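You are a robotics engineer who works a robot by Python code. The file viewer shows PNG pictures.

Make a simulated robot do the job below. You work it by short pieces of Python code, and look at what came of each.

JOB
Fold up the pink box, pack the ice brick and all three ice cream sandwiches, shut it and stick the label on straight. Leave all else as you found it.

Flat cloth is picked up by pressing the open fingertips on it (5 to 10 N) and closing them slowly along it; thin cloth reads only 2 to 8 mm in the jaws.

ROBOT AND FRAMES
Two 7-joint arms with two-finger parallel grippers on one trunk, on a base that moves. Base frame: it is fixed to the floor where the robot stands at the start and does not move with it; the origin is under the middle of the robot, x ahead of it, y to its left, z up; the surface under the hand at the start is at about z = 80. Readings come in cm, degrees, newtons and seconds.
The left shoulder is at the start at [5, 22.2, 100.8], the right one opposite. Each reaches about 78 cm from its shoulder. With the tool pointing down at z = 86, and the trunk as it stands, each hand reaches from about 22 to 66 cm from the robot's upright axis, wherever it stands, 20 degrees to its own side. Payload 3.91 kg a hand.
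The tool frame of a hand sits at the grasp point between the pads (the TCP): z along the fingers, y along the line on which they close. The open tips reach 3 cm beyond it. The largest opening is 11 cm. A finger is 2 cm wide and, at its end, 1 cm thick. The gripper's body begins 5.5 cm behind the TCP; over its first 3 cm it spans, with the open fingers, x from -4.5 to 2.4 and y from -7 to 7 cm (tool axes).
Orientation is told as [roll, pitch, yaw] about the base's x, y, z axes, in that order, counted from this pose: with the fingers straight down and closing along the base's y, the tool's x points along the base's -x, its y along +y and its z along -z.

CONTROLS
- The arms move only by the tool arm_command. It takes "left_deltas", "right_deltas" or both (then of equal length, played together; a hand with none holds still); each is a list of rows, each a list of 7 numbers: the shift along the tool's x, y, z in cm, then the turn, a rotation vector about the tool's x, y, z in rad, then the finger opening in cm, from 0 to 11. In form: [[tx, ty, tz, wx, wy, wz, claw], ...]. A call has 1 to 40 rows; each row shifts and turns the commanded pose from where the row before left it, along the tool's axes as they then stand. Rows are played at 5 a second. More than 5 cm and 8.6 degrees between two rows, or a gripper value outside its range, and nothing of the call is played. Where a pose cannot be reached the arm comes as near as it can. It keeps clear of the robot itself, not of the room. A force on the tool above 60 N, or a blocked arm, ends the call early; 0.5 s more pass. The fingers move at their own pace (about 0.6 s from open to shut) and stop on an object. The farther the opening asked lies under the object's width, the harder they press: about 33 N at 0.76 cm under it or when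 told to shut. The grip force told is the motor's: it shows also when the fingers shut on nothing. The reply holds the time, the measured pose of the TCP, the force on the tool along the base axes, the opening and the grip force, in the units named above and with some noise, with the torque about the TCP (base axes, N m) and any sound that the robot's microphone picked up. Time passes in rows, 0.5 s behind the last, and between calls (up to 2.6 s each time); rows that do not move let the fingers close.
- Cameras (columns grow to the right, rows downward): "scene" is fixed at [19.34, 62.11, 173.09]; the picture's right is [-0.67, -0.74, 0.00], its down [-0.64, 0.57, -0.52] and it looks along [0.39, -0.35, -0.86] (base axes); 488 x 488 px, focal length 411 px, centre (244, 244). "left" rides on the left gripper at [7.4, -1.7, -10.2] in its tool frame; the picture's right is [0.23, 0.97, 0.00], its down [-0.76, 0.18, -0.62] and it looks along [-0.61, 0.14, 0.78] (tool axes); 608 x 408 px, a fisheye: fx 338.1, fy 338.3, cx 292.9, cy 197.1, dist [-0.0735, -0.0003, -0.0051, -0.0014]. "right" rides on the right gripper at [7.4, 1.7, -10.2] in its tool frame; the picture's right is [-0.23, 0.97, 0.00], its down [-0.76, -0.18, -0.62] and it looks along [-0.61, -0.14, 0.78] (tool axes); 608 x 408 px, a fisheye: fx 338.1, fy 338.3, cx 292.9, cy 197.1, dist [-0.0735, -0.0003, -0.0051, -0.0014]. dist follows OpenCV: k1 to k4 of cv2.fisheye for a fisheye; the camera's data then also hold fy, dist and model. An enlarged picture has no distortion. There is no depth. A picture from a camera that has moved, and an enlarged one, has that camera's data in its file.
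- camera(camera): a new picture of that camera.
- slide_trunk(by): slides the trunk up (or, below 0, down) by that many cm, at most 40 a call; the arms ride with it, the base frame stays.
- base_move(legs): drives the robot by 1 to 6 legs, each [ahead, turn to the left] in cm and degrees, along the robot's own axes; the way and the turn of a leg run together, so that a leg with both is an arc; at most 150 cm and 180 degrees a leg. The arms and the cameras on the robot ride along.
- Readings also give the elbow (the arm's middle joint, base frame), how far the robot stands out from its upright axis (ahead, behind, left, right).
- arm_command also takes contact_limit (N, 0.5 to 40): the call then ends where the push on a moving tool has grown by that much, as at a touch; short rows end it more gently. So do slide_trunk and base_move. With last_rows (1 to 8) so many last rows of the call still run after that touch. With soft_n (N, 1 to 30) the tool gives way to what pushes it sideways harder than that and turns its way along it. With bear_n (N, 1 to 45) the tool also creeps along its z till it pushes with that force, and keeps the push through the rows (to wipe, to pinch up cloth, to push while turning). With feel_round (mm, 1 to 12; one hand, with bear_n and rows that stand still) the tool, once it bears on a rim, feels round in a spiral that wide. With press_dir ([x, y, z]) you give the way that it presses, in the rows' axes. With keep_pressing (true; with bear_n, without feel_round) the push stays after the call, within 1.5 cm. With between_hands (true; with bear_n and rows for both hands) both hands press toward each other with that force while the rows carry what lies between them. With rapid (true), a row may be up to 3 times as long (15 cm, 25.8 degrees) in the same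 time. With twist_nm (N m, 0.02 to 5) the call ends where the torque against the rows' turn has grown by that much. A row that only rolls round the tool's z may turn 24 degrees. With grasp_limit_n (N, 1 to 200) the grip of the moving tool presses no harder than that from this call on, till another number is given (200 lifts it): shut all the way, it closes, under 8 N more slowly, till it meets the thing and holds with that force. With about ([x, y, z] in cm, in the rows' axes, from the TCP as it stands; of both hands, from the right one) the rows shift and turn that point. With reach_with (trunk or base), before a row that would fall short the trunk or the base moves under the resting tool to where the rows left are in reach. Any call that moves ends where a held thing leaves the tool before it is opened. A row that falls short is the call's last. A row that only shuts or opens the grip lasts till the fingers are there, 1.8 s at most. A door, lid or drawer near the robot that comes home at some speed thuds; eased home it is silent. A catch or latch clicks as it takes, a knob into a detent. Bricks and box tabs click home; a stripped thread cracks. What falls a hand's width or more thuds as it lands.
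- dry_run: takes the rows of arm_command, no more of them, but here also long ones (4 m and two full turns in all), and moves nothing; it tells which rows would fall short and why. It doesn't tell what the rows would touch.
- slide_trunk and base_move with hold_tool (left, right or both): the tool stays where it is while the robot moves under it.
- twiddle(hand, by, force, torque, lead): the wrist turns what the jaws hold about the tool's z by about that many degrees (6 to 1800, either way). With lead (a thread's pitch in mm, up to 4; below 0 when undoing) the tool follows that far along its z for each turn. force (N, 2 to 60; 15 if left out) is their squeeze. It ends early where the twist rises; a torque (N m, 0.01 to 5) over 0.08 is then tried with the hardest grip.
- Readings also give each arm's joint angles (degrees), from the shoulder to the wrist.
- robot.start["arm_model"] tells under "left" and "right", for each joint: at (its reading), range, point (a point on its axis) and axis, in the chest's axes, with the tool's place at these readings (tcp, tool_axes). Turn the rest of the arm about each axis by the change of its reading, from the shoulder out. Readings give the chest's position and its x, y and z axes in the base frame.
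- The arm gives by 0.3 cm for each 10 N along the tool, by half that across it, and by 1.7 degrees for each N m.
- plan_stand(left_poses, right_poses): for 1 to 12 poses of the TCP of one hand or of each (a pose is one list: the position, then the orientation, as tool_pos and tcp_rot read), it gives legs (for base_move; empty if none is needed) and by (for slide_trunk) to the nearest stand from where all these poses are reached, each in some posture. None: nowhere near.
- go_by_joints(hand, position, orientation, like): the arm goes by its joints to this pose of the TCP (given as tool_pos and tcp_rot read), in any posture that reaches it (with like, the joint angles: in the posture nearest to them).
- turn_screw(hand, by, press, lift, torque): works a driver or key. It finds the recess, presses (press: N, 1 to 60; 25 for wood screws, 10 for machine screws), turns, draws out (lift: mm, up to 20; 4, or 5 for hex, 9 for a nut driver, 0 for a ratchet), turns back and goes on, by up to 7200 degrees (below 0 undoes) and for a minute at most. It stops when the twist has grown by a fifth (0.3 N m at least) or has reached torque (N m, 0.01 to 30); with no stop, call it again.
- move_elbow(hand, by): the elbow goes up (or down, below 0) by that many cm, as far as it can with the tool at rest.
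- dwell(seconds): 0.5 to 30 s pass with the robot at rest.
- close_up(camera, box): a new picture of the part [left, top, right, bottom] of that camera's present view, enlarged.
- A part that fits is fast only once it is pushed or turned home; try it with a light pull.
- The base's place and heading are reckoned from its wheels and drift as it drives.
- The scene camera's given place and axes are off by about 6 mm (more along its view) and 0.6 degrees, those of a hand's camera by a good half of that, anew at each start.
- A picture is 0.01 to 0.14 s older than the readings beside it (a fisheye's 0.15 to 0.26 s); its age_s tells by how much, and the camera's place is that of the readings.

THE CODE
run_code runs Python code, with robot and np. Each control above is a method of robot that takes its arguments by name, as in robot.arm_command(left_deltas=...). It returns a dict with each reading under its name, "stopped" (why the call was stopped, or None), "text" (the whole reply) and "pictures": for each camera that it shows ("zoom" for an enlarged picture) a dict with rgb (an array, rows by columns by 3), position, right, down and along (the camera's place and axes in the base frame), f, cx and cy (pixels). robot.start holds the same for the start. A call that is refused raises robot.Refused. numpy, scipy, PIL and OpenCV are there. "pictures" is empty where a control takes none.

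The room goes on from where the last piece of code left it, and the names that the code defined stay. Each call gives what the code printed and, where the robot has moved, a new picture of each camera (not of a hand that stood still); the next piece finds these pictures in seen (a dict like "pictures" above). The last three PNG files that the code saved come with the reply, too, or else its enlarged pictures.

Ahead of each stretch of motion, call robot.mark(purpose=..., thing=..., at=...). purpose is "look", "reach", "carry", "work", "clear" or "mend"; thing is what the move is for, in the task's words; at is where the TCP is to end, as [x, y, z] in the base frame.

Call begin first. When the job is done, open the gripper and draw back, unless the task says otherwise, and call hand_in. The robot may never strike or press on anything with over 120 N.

Request:
begin()

```text
The code runs in /workdir/runs/start0.
t: 0.0
left_tool_pos: [32.59, 35.94, 93.32]
left_tcp_rot: [0.0, 0.0, 0.1]
left_force: [0.7, -0.3, -0.3]
left_moment: [0.03, 0.02, 0.02]
left_gripper_width: 11.02
left_grasp_force: 0.0
left_joint angles: [-4.4, 107.3, 18.4, 119.9, 111.8, -92.8, 34.0]
left_elbow: [7.79, 50.29, 109.73]
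right_tool_pos: [40.38, 3.02, 100.63]
right_tcp_rot: [0.1, 0.0, -0.1]
right_force: [0.8, -0.2, 0.5]
right_moment: [-0.02, -0.03, 0.03]
right_gripper_width: 11.01
right_grasp_force: 0.1
right_joint angles: [107.5, 5.9, -75.8, 80.5, -74.7, 108.1, -100.7]
right_elbow: [33.27, -23.32, 110.28]
trunk travel left (down, up): [-25.0, 23.2]
robot x, y, heading: [0.27, -0.12, -0.0]
stands out: [44.7, 29.3, 57.5, 29.6]
chest position: [0.0, 0.09, 100.74]
chest axes: [[1.0, 0.0, 0.0], [0.0, 1.0, 0.0], [0.0, 0.0, 1.0]]
at 0 s; pictures: scene, right, left
```

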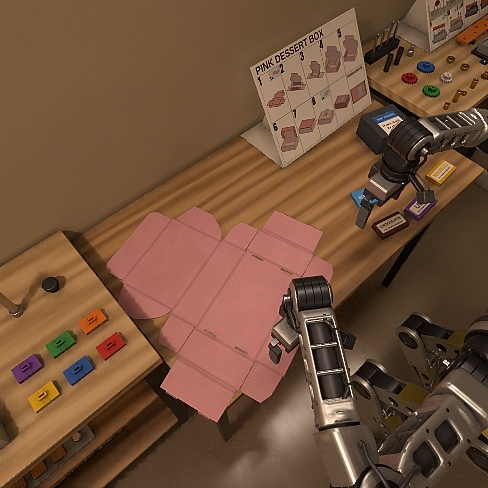

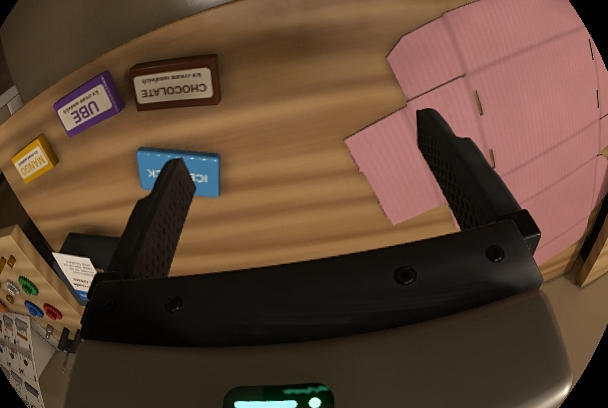

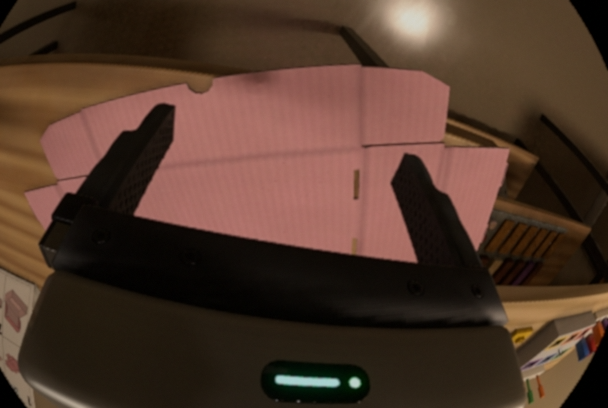

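```python
from PIL import Image
import os
print(os.getcwd())
print(robot.start.keys())
for k,v in robot.start['pictures'].items():
    print(k,{a:b for a,b in v.items() if a!='rgb'})
r=robot.close_up(camera='scene',box=[240,0,390,170]); Image.fromarray(r['pictures']['zoom']['rgb']).save('a.png')
print(r['pictures']['zoom']['rgb'].shape, r['text'])
r=robot.close_up(camera='scene',box=[95,190,345,440]); Image.fromarray(r['pictures']['zoom']['rgb']).save('b.png')
r=robot.close_up(camera='scene',box=[335,95,485,245]); Image.fromarray(r['pictures']['zoom']['rgb']).save('c.png')
print(robot.start['arm_model'])
```

```text
/workdir/runs/start0
dict_keys(['stopped', 'text', 't', 'left_tool_pos', 'left_tcp_rot', 'left_force', 'left_moment', 'left_gripper_width', 'left_grasp_force', 'left_joint angles', 'left_elbow', 'right_tool_pos', 'right_tcp_rot', 'right_force', 'right_moment', 'right_gripper_width', 'right_grasp_force', 'right_joint angles', 'right_elbow', 'trunk travel left (down, up)', 'robot x, y, heading', 'stands out', 'chest position', 'chest axes', 'pictures', 'arm_model'])
scene {'position': array([ 19.34,  62.11, 173.09]), 'right': array([-0.6686, -0.7436,  0.    ]), 'down': array([-0.6359,  0.5718, -0.5183]), 'along': array([ 0.3854, -0.3465, -0.8552]), 'f': 410.6, 'cx': 244.0, 'cy': 244.0, 'age_s': 0.069}
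right {'position': array([ 32.78,   4.78, 110.81]), 'right': array([ 2.275e-01,  9.738e-01, -1.000e-04]), 'down': array([ 0.7613, -0.1778,  0.6235]), 'along': array([ 0.6072, -0.1418, -0.7819]), 'f': 338.1, 'cx': 292.9, 'cy': 197.1, 'fy': 338.3, 'dist': array([-0.0735, -0.0003, -0.0051, -0.0014]), 'model': 'fisheye', 'age_s': 0.224}
left {'position': array([ 25.09,  34.1 , 103.19]), 'right': array([-0.2262,  0.9741, -0.001 ]), 'down': array([0.762 , 0.1776, 0.6228]), 'along': array([ 0.6068,  0.1401, -0.7824]), 'f': 338.1, 'cx': 292.9, 'cy': 197.1, 'fy': 338.3, 'dist': array([-0.0735, -0.0003, -0.0051, -0.0014]), 'model': 'fisheye', 'age_s': 0.226}
(488, 488, 3) 2.87 times; it has an f, cx and cy of its own
{'left': {'at': [-4.42, 107.33, 18.44, 119.91, 111.81, -92.79, 34.0], 'range': [[-66.0, 170.0], [-23.0, 147.0], [-147.0, 147.0], [2.0, 144.0], [-164.0, 164.0], [-115.0, 115.0], [-172.0, 172.0]], 'point': [[5.0, 15.78, 0.0], [5.0, 22.22, 0.0], [5.2, 30.75, 2.65], [7.62, 50.44, 9.3], [16.26, 46.87, 10.49], [32.49, 35.94, 11.46], [32.49, 35.94, 5.96]], 'axis': [[0.0, -1.0, 0.0], [0.997, 0.0, -0.077], [-0.0229, -0.9546, -0.297], [0.2457, 0.2826, -0.9272], [-0.8286, 0.5577, -0.0495], [-0.5584, -0.8296, -0.0001], [-0.0007, 0.0004, 1.0]], 'slides': [False, False, False, False, False, False, False], 'tcp': [32.5, 35.94, -7.54], 'tool_axes': [[-1.0, -0.001, -0.0007], [-0.001, 1.0, -0.0004], [0.0007, -0.0004, -1.0]]}, 'right': {'at': [107.48, 5.9, -75.75, 80.54, -74.67, 108.07, -100.72], 'range': [[-66.0, 170.0], [-23.0, 147.0], [-147.0, 147.0], [2.0, 144.0], [-164.0, 164.0], [-115.0, 115.0], [-172.0, 172.0]], 'point': [[5.0, -15.78, 0.0], [5.0, -22.22, 0.0], [13.47, -23.14, 2.67], [33.28, -23.36, 9.42], [36.77, -15.27, 12.78], [40.24, 3.03, 18.86], [40.24, 3.03, 13.36]], 'axis':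 [[0.0, -1.0, 0.0], [0.3003, 0.0, -0.9538], [0.9488, -0.1028, 0.2987], [-0.3152, -0.2448, 0.9169], [0.1769, 0.9341, 0.3102], [-0.9826, 0.186, 0.0001], [-0.0001, 0.0001, -1.0]], 'slides': [False, False, False, False, False, False, False], 'tcp': [40.23, 3.03, -0.14], 'tool_axes': [[-1.0, 0.0, 0.0001], [0.0, 1.0, 0.0001], [-0.0001, 0.0001, -1.0]]}}
at 0 s; pictures: a.png, b.png, c.png
```

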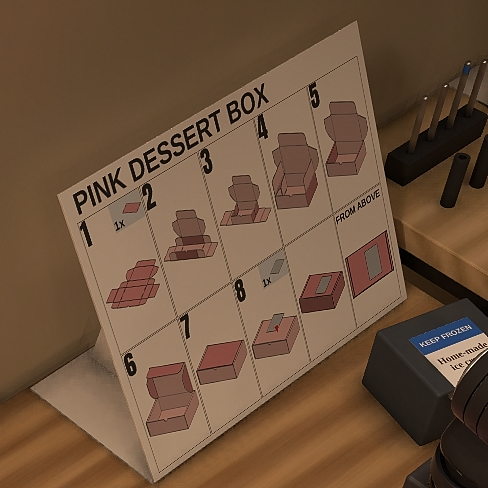

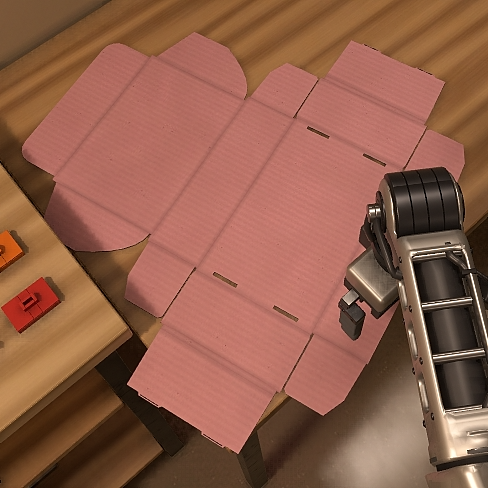

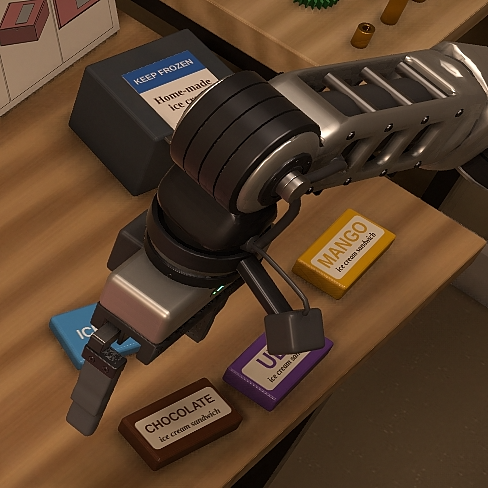

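```python
def zoom(cam,box,name,scale=1):
    r=robot.close_up(camera=cam,box=box); p=r['pictures']['zoom']
    im=Image.fromarray(p['rgb'])
    if scale!=1: im=im.resize((int(im.width*scale),int(im.height*scale)),Image.LANCZOS)
    im.save(name); return p
zoom('scene',[255,50,325,120],'a.png',2)
zoom('scene',[305,20,375,90],'b.png',2)
zoom('scene',[275,85,355,165],'c.png',2)
```

```text
at 0 s; pictures: a.png, b.png, c.png
```

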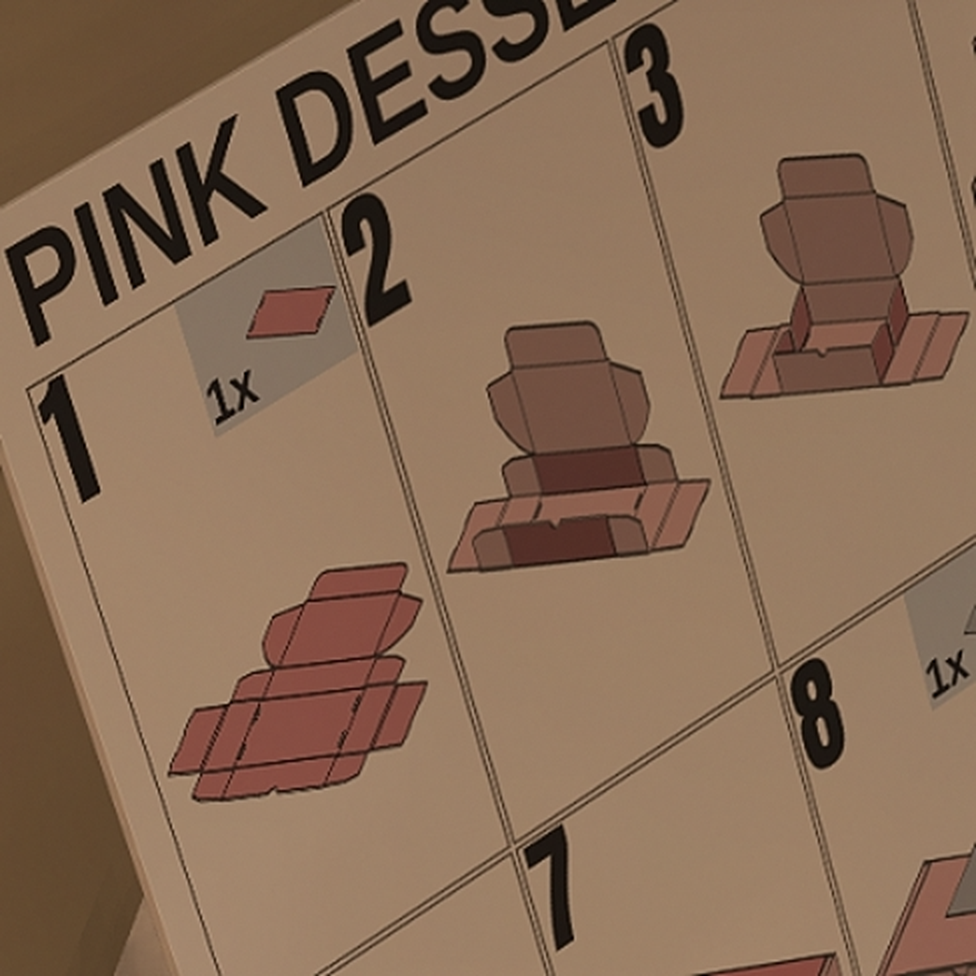

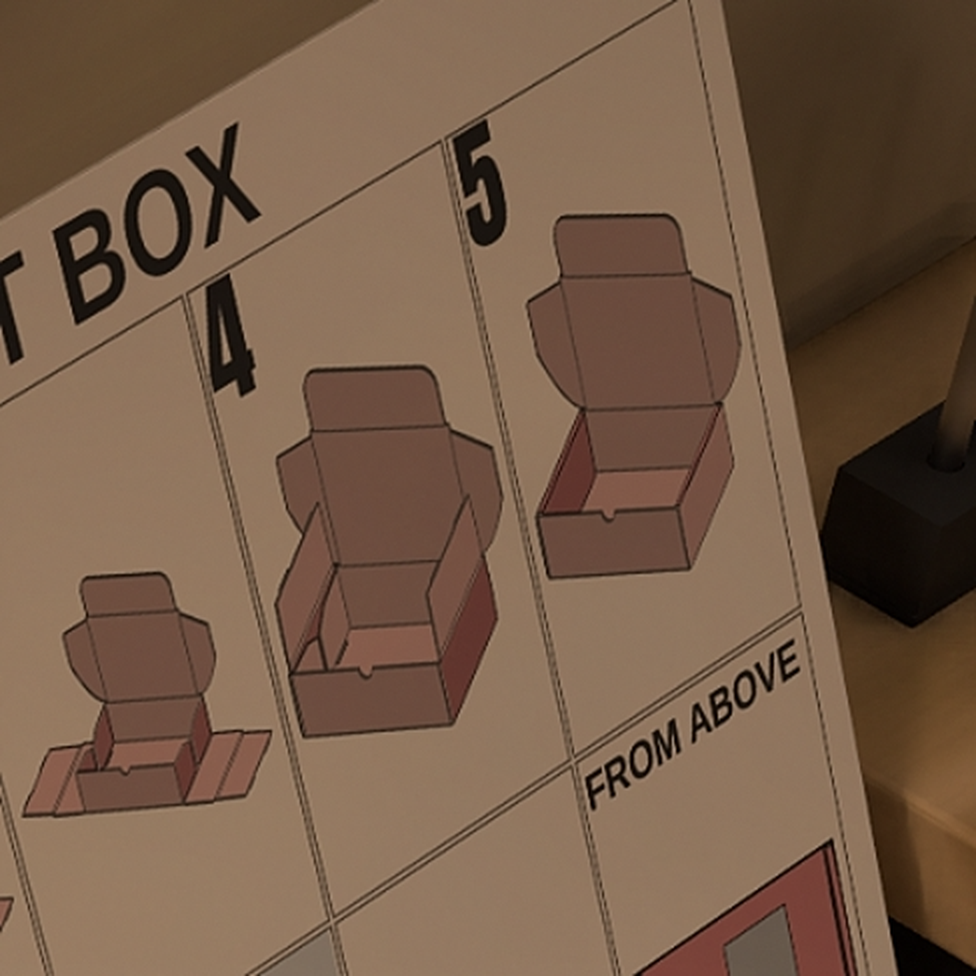

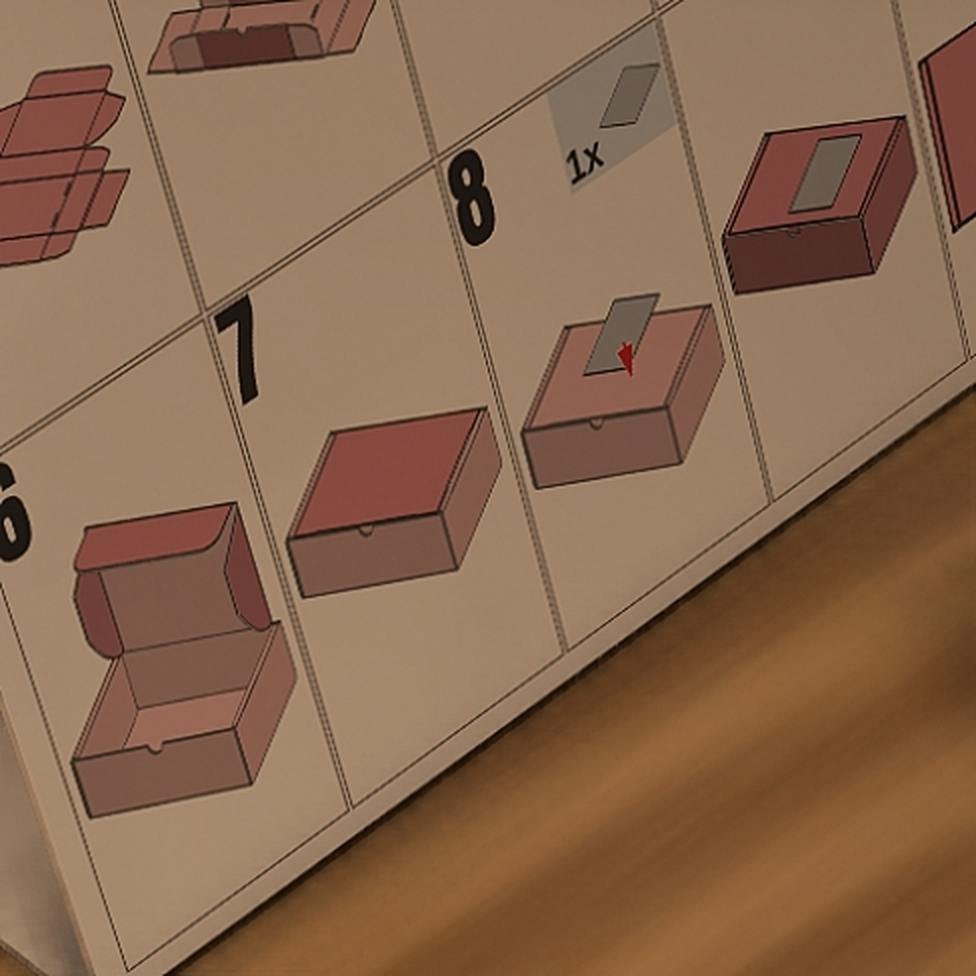

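```python
import cv2
from scipy.spatial.transform import Rotation as Rot
def proj(p,P):
    P=np.atleast_2d(np.array(P,float)); d=P-np.array(p['position'])
    x=d@np.array(p['right']); y=d@np.array(p['down']); z=d@np.array(p['along'])
    if p.get('model')=='fisheye':
        r=np.hypot(x,y)+1e-9; th=np.arctan2(r,z); k=p['dist']
        td=th*(1+k[0]*th**2+k[1]*th**4+k[2]*th**6+k[3]*th**8)
        u=p['cx']+p['f']*td*x/r; v=p['cy']+p['fy']*td*y/r
        u=np.where(th>1.35,-1e4,u)
    else:
        z=np.where(z<1e-3,1e-3,z)
        u=p['cx']+p['f']*x/z; v=p['cy']+p['f']*y/z
    return np.stack([u,v],-1)
def ray(p,uv):
    u,v=uv
    if p.get('model')=='fisheye':
        a=(u-p['cx'])/p['f']; b=(v-p['cy'])/p['fy']; td=np.hypot(a,b)+1e-9; k=p['dist']; th=td
        for i in range(30):
            th=td/(1+k[0]*th**2+k[1]*th**4+k[2]*th**6+k[3]*th**8)
        c=np.array([np.sin(th)*a/td,np.sin(th)*b/td,np.cos(th)])
    else:
        c=np.array([(u-p['cx'])/p['f'],(v-p['cy'])/p['f'],1.])
    d=c[0]*np.array(p['right'])+c[1]*np.array(p['down'])+c[2]*np.array(p['along'])
    return np.array(p['position'],float),d/np.linalg.norm(d)
def onz(p,uv,z):
    o,d=ray(p,uv); return o+d*(z-o[2])/d[2]
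def tri(*pairs):
    A=np.zeros((3,3));b=np.zeros(3);L=[]
    for p,uv in pairs:
        o,d=ray(p,uv);M=np.eye(3)-np.outer(d,d);A+=M;b+=M@o;L.append((o,M))
    X=np.linalg.solve(A,b)
    return X,[round(float(np.linalg.norm(M@(X-o))),2) for o,M in L]
def ortho(p,x0,x1,y0,y1,z,s=15,name=None,grid=5):
    # picture: up = +x, left = +y
    xs=x1-(np.arange(int((x1-x0)*s)))/s; ys=y1-(np.arange(int((y1-y0)*s)))/s
    X,Y=np.meshgrid(xs,ys,indexing='ij')
    uv=proj(p,np.stack([X.ravel(),Y.ravel(),np.full(X.size,z)],-1)).reshape(*X.shape,2).astype(np.float32)
    im=cv2.remap(p['rgb'],uv[...,0]-0.5,uv[...,1]-0.5,cv2.INTER_CUBIC)
    if grid:
        im=np.ascontiguousarray(im)
        for x in np.arange(np.ceil(x0/grid)*grid,x1,grid):
            r=int(round((x1-x)*s)); cv2.putText(im,'%g'%x,(2,r),0,0.45,(255,255,0),1)
            for y in np.arange(np.ceil(y0/grid)*grid,y1,grid):
                c=int(round((y1-y)*s)); cv2.drawMarker(im,(c,r),(0,255,255),cv2.MARKER_CROSS,6,1)
        for y in np.arange(np.ceil(y0/grid)*grid,y1,grid):
            c=int(round((y1-y)*s)); cv2.putText(im,'%g'%y,(c-8,12),0,0.45,(255,255,0),1)
    if name: Image.fromarray(im).save(name)
    return im
S0=robot.start['pictures']
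pz=zoom('scene',[95,190,345,440],'z.png')
ortho(pz,20,85,10,75,80,15,'a.png')
ortho(S0['left'],20,85,10,75,80,15,'b.png')
ortho(S0['right'],20,85,-30,45,80,13,'c.png')
```

```text
at 0 s; pictures: a.png, b.png, c.png
```

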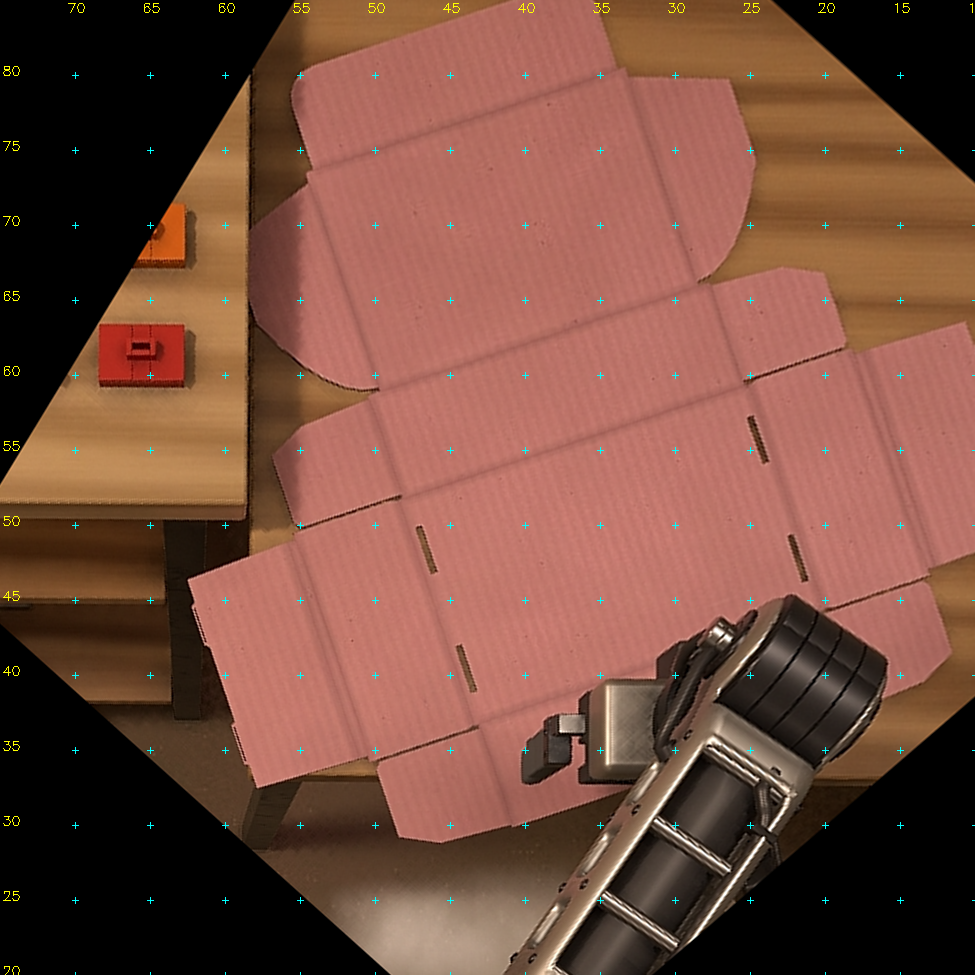

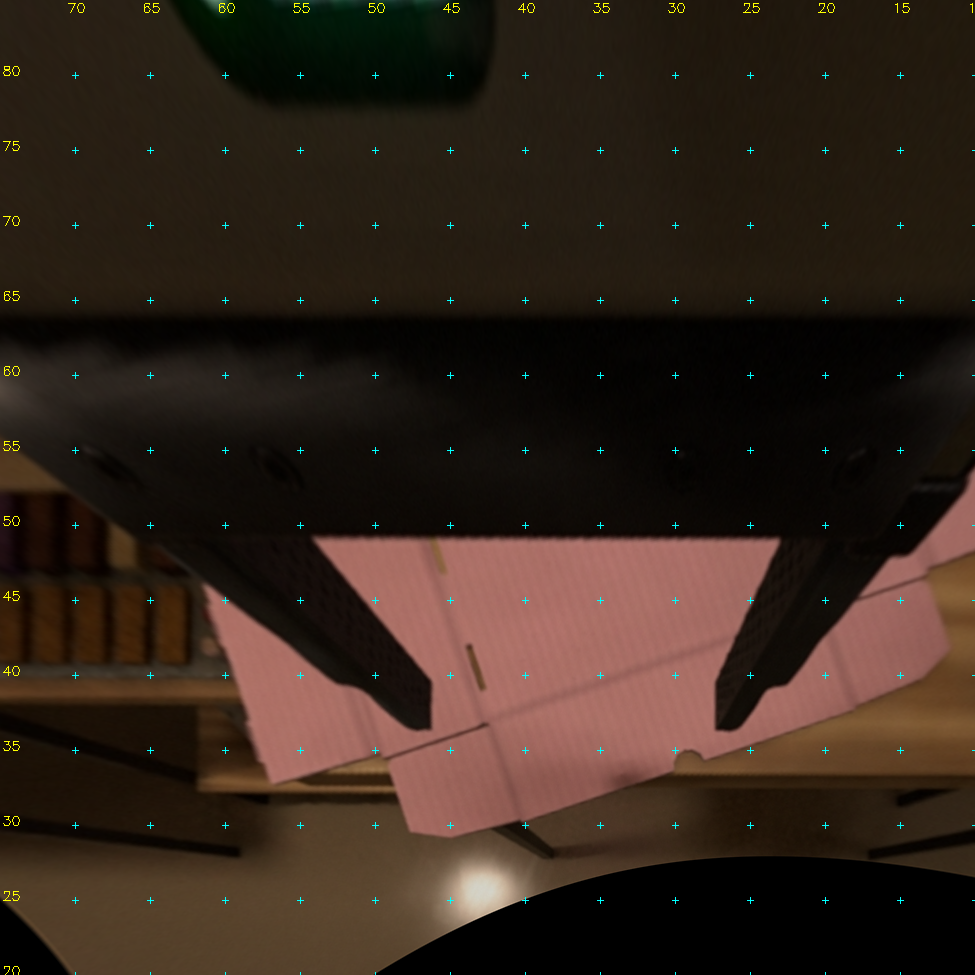

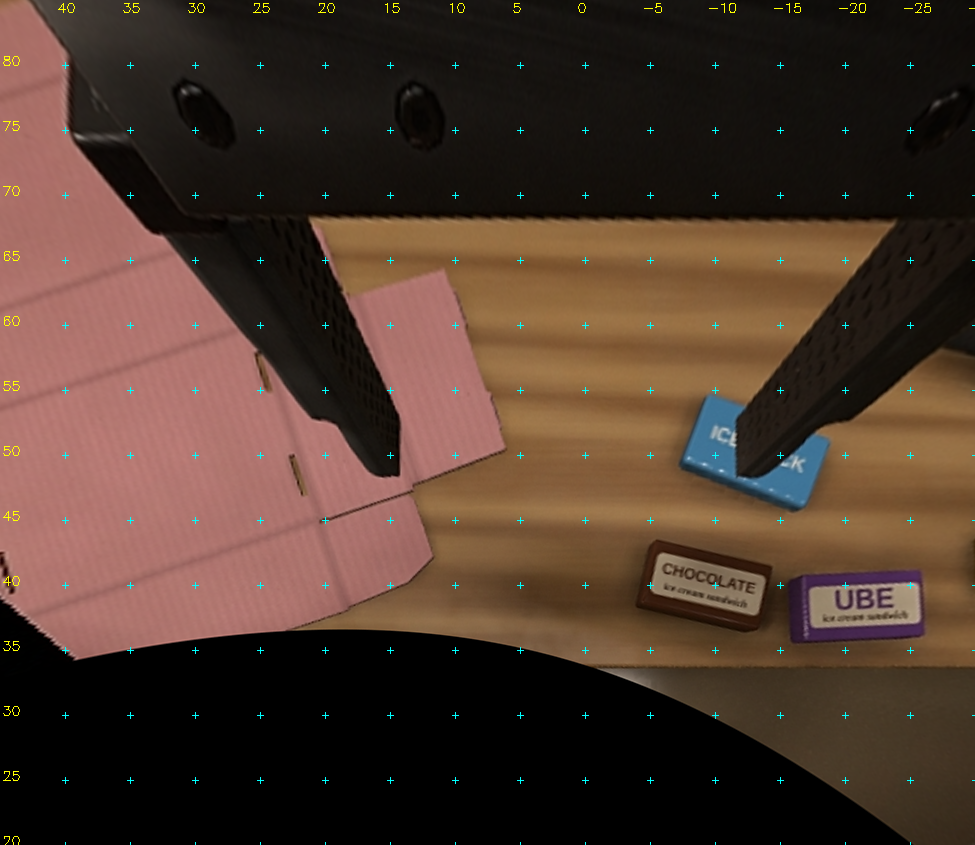

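```python
ortho(S0['scene'],15,115,-60,90,80,7,'a.png',grid=10)
zoom('scene',[350,95,430,175],'b.png',2)
zoom('right',[30,200,160,340],'c.png',1.5)
```

```text
at 0 s; pictures: a.png, b.png, c.png
```

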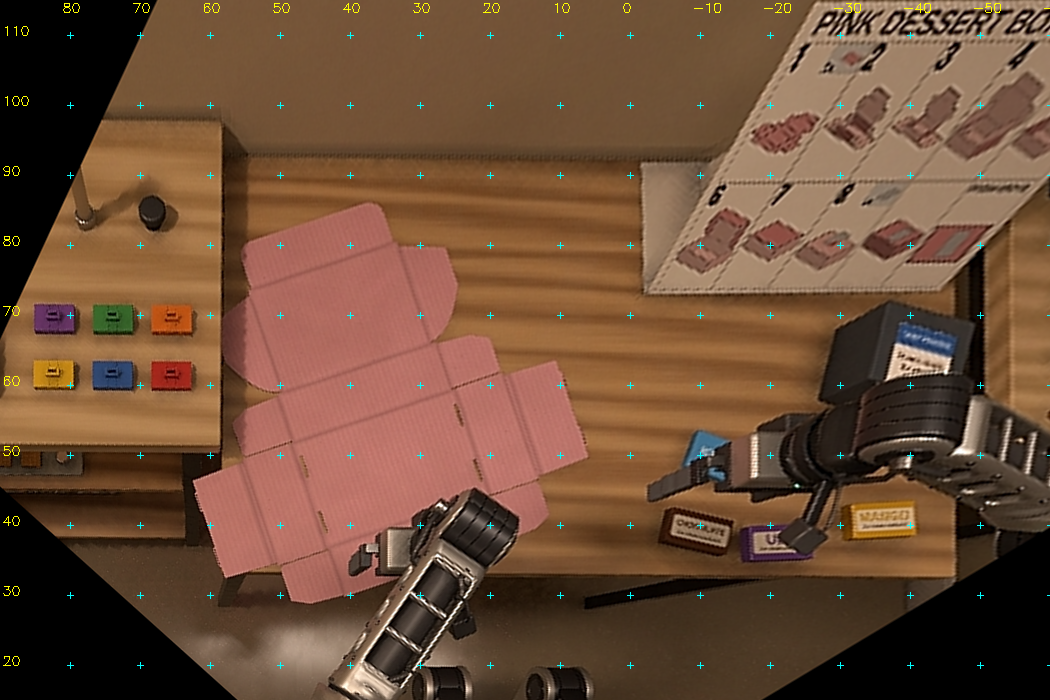

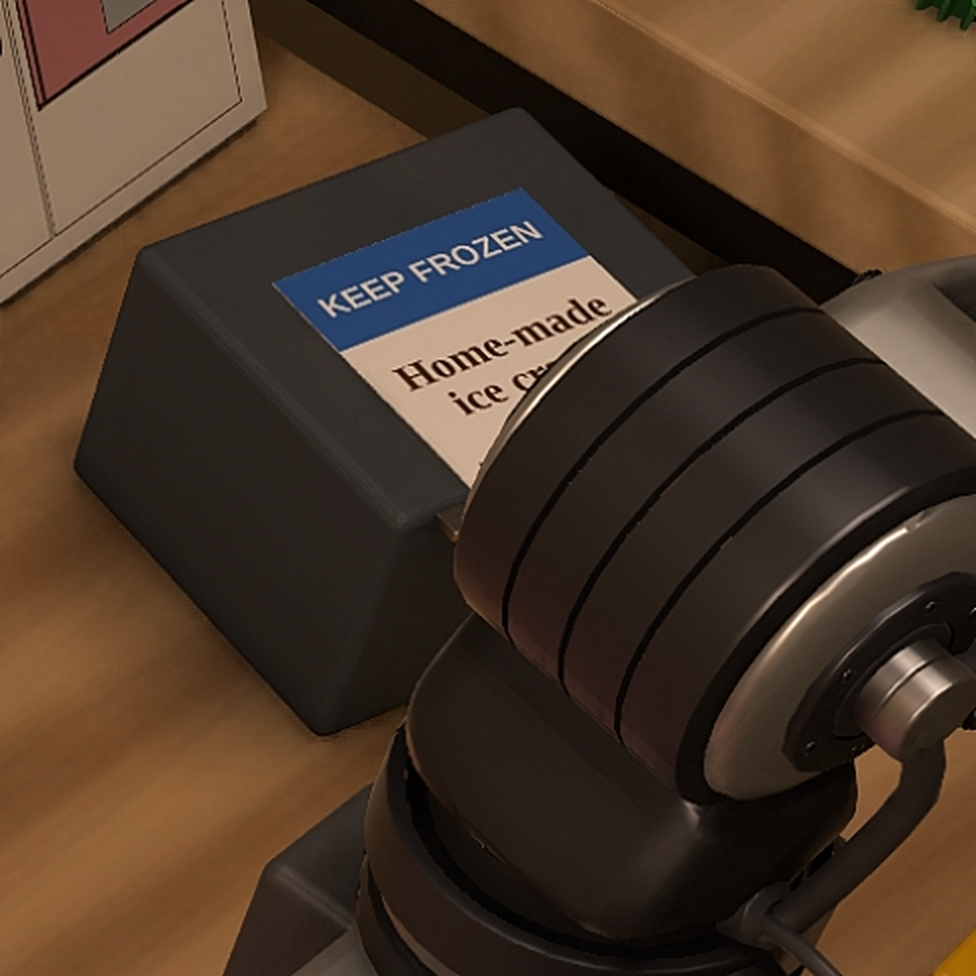

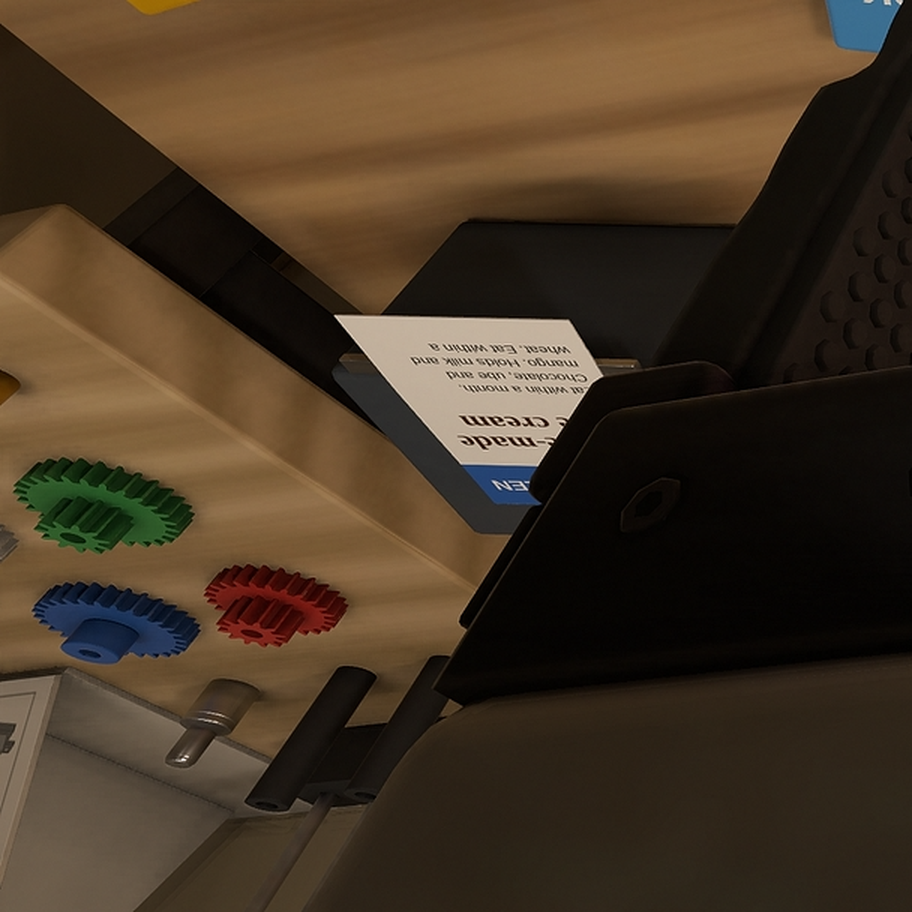

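```python
pL=zoom('scene',[150,310,270,430],'a.png',2)
pR=zoom('scene',[220,195,340,315],'b.png',2)
pT=zoom('scene',[100,195,240,335],'c.png',2)
```

```text
at 0 s; pictures: a.png, b.png, c.png
```

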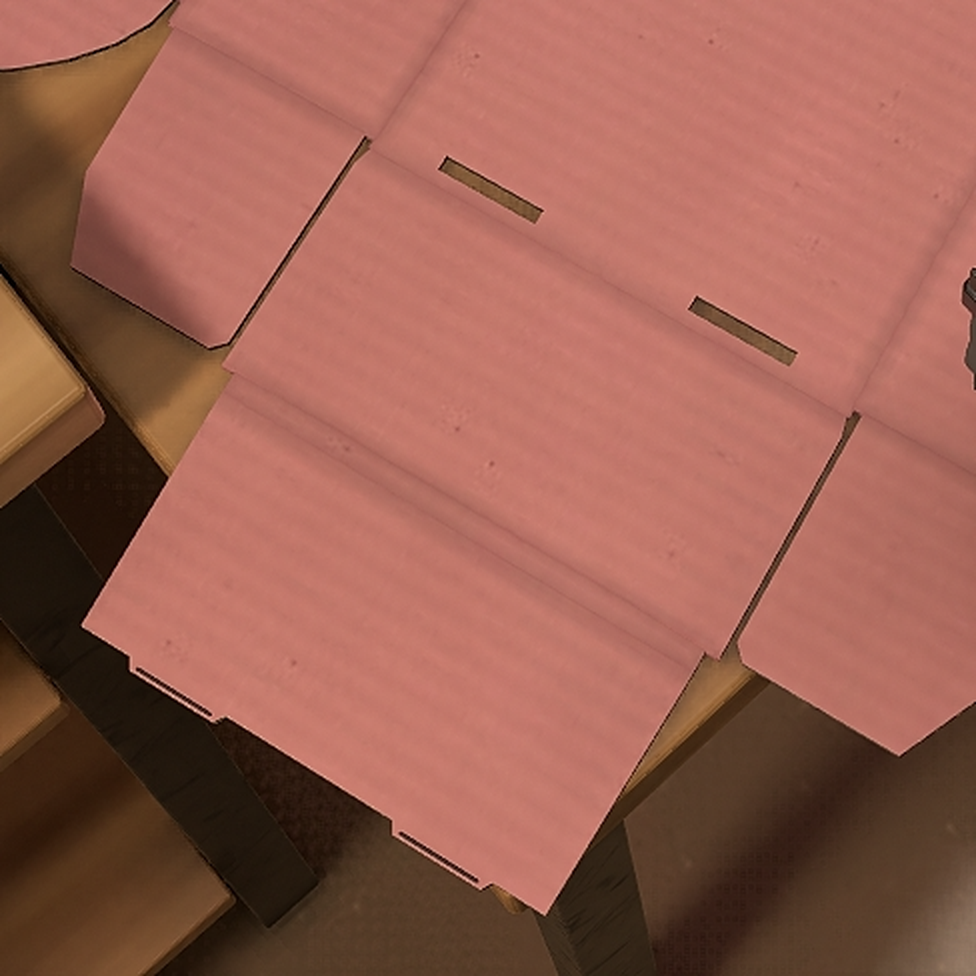

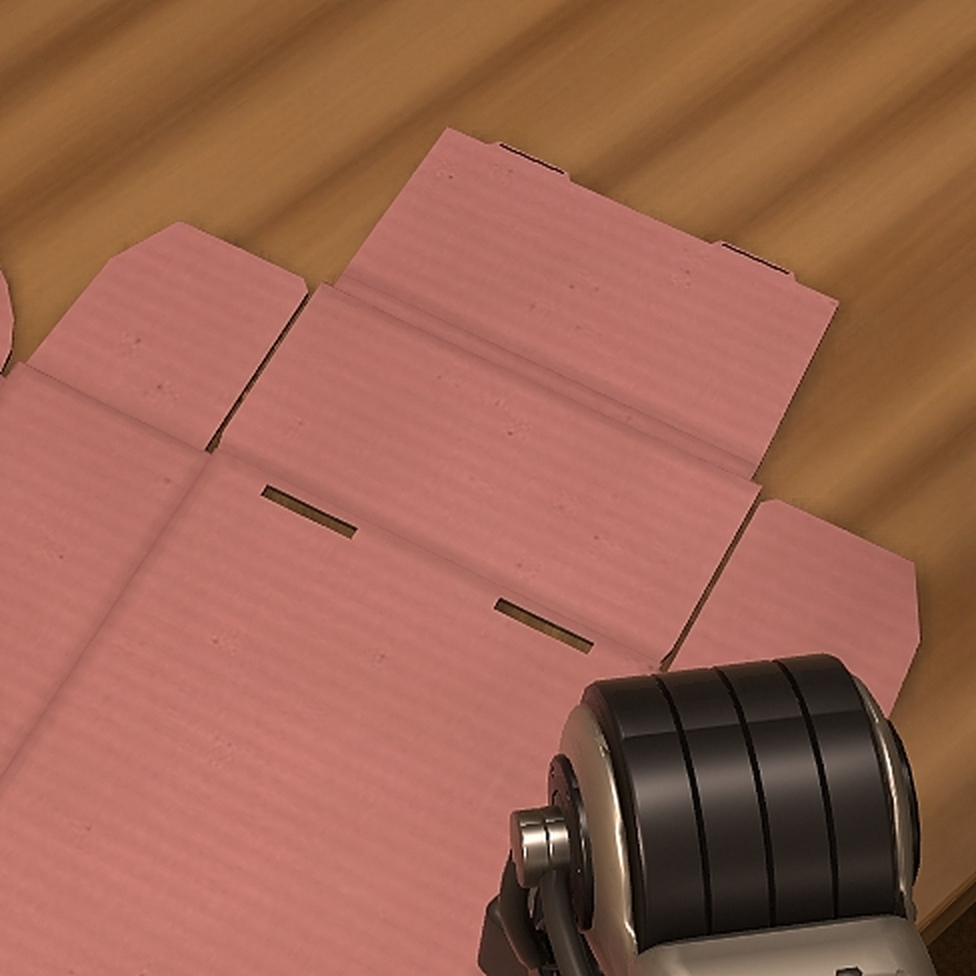

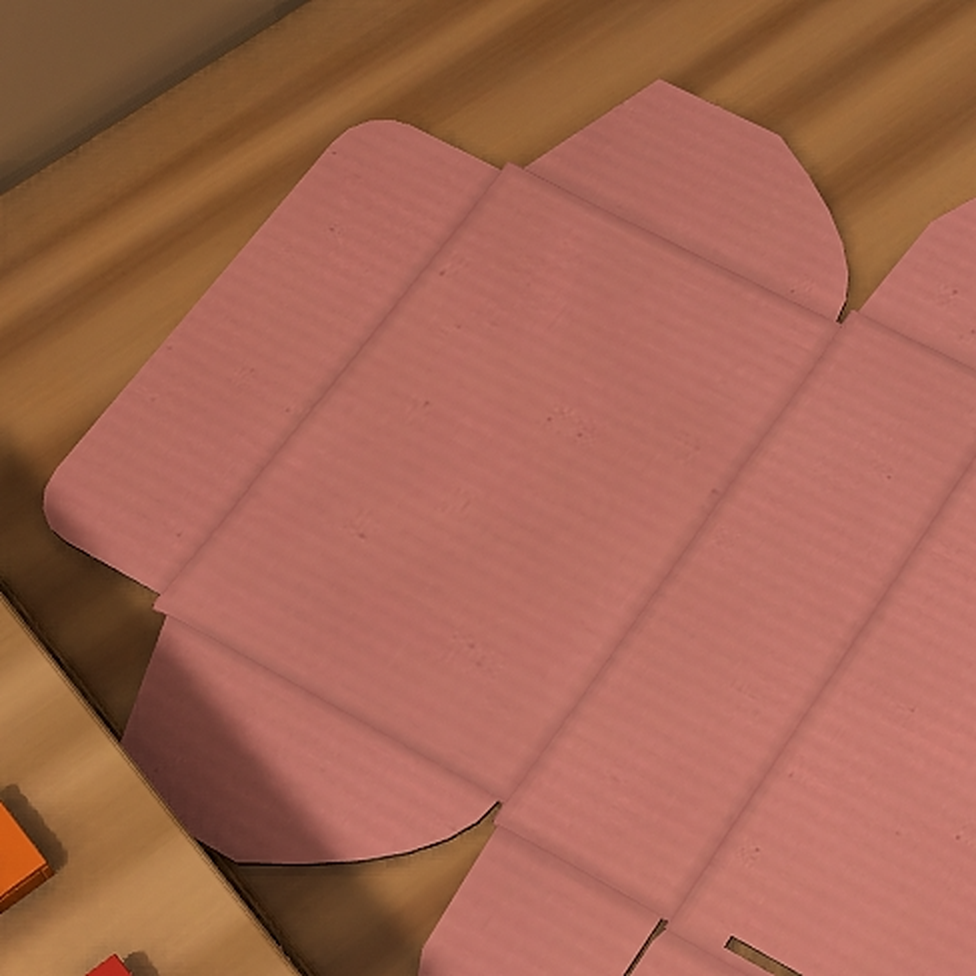

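```python
np.set_printoptions(precision=2,suppress=True,linewidth=160)
Z=80.2
ptsL={'baseBL':(372,143),'baseFL':(853,415),'slotBL_a':(444,164),'slotBL_b':(540,217),'slotFL_a':(692,303),'slotFL_b':(794,359),'outerBL':(222,369),'outerFL':(718,660),'innerBL':(82,626),'innerFL':(546,914),'earBL_tip1':(71,267),'earBL_tip2':(210,349),'earBL_3':(86,172),'earBL_root':(170,24),'earFL_1':(740,662),'earFL_2':(899,755),'tabBL_a':(131,668),'tabBL_b':(215,723),'tabFL_a':(394,833),'tabFL_b':(481,890),'topstripB':(232,375),'topstripF':(705,653)}
ptsR={'baseBR':(213,450),'baseFR':(663,668),'slotBR_a':(264,490),'slotBR_b':(354,533),'slotFR_a':(498,603),'slotFR_b':(590,648),'outerBR':(324,282),'outerFR':(762,487),'innerBR':(447,128),'innerFR':(838,301),'earBR_tip1':(180,222),'earBR_tip2':(304,279),'earBR_3':(110,260),'earBR_root':(20,362),'earFR_1':(777,499),'earFR_2':(914,563),'earFR_3':(920,640)}
ptsT={'lidFR':(508,163),'lidFL':(153,606),'lidBR':(840,323),'lidBL':(500,803),'dustR1':(660,80),'dustR2':(780,136),'dustR3':(848,270),'dustR0':(526,169),'tuckR':(400,121),'tuckR2':(345,130),'tuckL':(50,530),'tuckL2':(50,478),'tuckLroot':(160,594),'backR':(853,310),'backL':(495,824)}
W={}
for pp,pts in((pL,ptsL),(pR,ptsR),(pT,ptsT)):
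    for k,uv in pts.items(): W[k]=onz(pp,(uv[0]/2,uv[1]/2),Z)
C=np.mean([W[k] for k in W if k.startswith('slot')],0)
vv=np.mean([W[k] for k in W if k.startswith('slot') and k[5]=='L'],0)-np.mean([W[k] for k in W if k.startswith('slot') and k[5]=='R'],0)
yaw=np.arctan2(vv[1],vv[0])-np.pi/2
print(C,np.degrees(yaw))
R=Rot.from_euler('z',yaw).as_matrix()
for k in W: print(k,W[k][:2],(R.T@(W[k]-C))[:2])
```

```text
[48.03 34.28 80.2 ] 18.456465364898005
baseBL [51.69 48.31] [ 7.92 12.15]
baseFL [36.61 43.29] [-7.98 12.15]
slotBL_a [49.8  47.16] [ 5.76 11.65]
slotBL_b [46.75 46.11] [ 2.53 11.63]
slotFL_a [41.96 44.53] [-2.51 11.64]
slotFL_b [38.86 43.46] [-5.79 11.6 ]
outerBL [49.34 55.52] [ 7.97 19.73]
outerFL [34.23 50.4 ] [-7.98 19.66]
innerBL [46.31 62.52] [ 7.31 27.33]
innerFL [32.49 57.86] [-7.27 27.28]
earBL_tip1 [54.53 56.95] [13.34 19.44]
earBL_tip2 [50.01 55.43] [ 8.58 19.43]
earBL_3 [56.52 54.98] [14.61 16.95]
earBL_root [58.54 50.47] [15.1  12.02]
earFL_1 [33.8 50. ] [-8.52 19.41]
earFL_2 [29.24 48.45] [-13.33  19.38]
tabBL_a [44.55 62.19] [ 5.54 27.57]
tabBL_b [41.93 61.37] [ 2.79 27.62]
tabFL_a [36.63 59.55] [-2.81 27.57]
tabFL_b [34.05 58.74] [-5.51 27.62]
topstripB [49.01 55.42] [ 7.63 19.73]
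topstripF [34.6  50.54] [-7.59 19.67]
baseBR [59.38 25.34] [  7.94 -12.08]
baseFR [44.24 20.22] [ -8.04 -12.14]
slotBR_a [57.19 25.12] [  5.79 -11.59]
slotBR_b [54.12 24.06] [  2.54 -11.63]
slotFR_a [49.28 22.42] [ -2.57 -11.65]
slotFR_b [46.24 21.41] [ -5.77 -11.65]
outerBR [61.71 18.26] [  7.91 -19.53]
outerFR [46.61 13.19] [ -8.02 -19.56]
innerBR [63.49 10.83] [  7.25 -27.14]
innerFR [49.78  6.12] [ -7.25 -27.27]
earBR_tip1 [66.7  20.21] [ 13.26 -19.26]
earBR_tip2 [62.24 18.68] [  8.54 -19.31]
earBR_3 [67.12 22.97] [ 14.53 -16.78]
earBR_root [66.08 27.8 ] [ 15.07 -11.86]
earFR_1 [45.99 13.16] [ -8.62 -19.39]
earFR_2 [41.51 11.65] [-13.35 -19.4 ]
earFR_3 [39.56 13.56] [-14.59 -16.98]
lidFR [80.4  33.51] [ 30.46 -10.99]
lidFL [73.38 54.63] [30.49 11.28]
lidBR [65.99 28.56] [ 15.23 -11.12]
lidBL [58.98 49.89] [15.33 11.34]
dustR1 [79.57 26.53] [ 27.47 -17.34]
dustR2 [74.23 24.7 ] [ 21.82 -17.39]
dustR3 [67.61 26.78] [ 16.21 -13.32]
dustR0 [79.69 33.15] [ 29.68 -11.1 ]
tuckR [84.9  35.48] [ 35.36 -10.54]
tuckR2 [86.01 37.36] [37.  -9.1]
tuckL [78.49 55.73] [35.69 10.69]
tuckL2 [80.35 54.56] [37.08  9.  ]
tuckLroot [73.62 54.18] [30.58 10.77]
backR [66.1  27.81] [ 15.1  -11.86]
backL [58.47 50.48] [15.04 12.06]
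at 0 s; pictures: none, as the robot has not moved
```

```python
pf=zoom('scene',[345,175,405,235],'a.png',2)
pf2=zoom('right',[380,80,560,260],'b.png',1.5)
pf3=zoom('left',[440,100,608,300],'c.png',1.5)
```

```text
at 0 s; pictures: a.png, b.png, c.png
```

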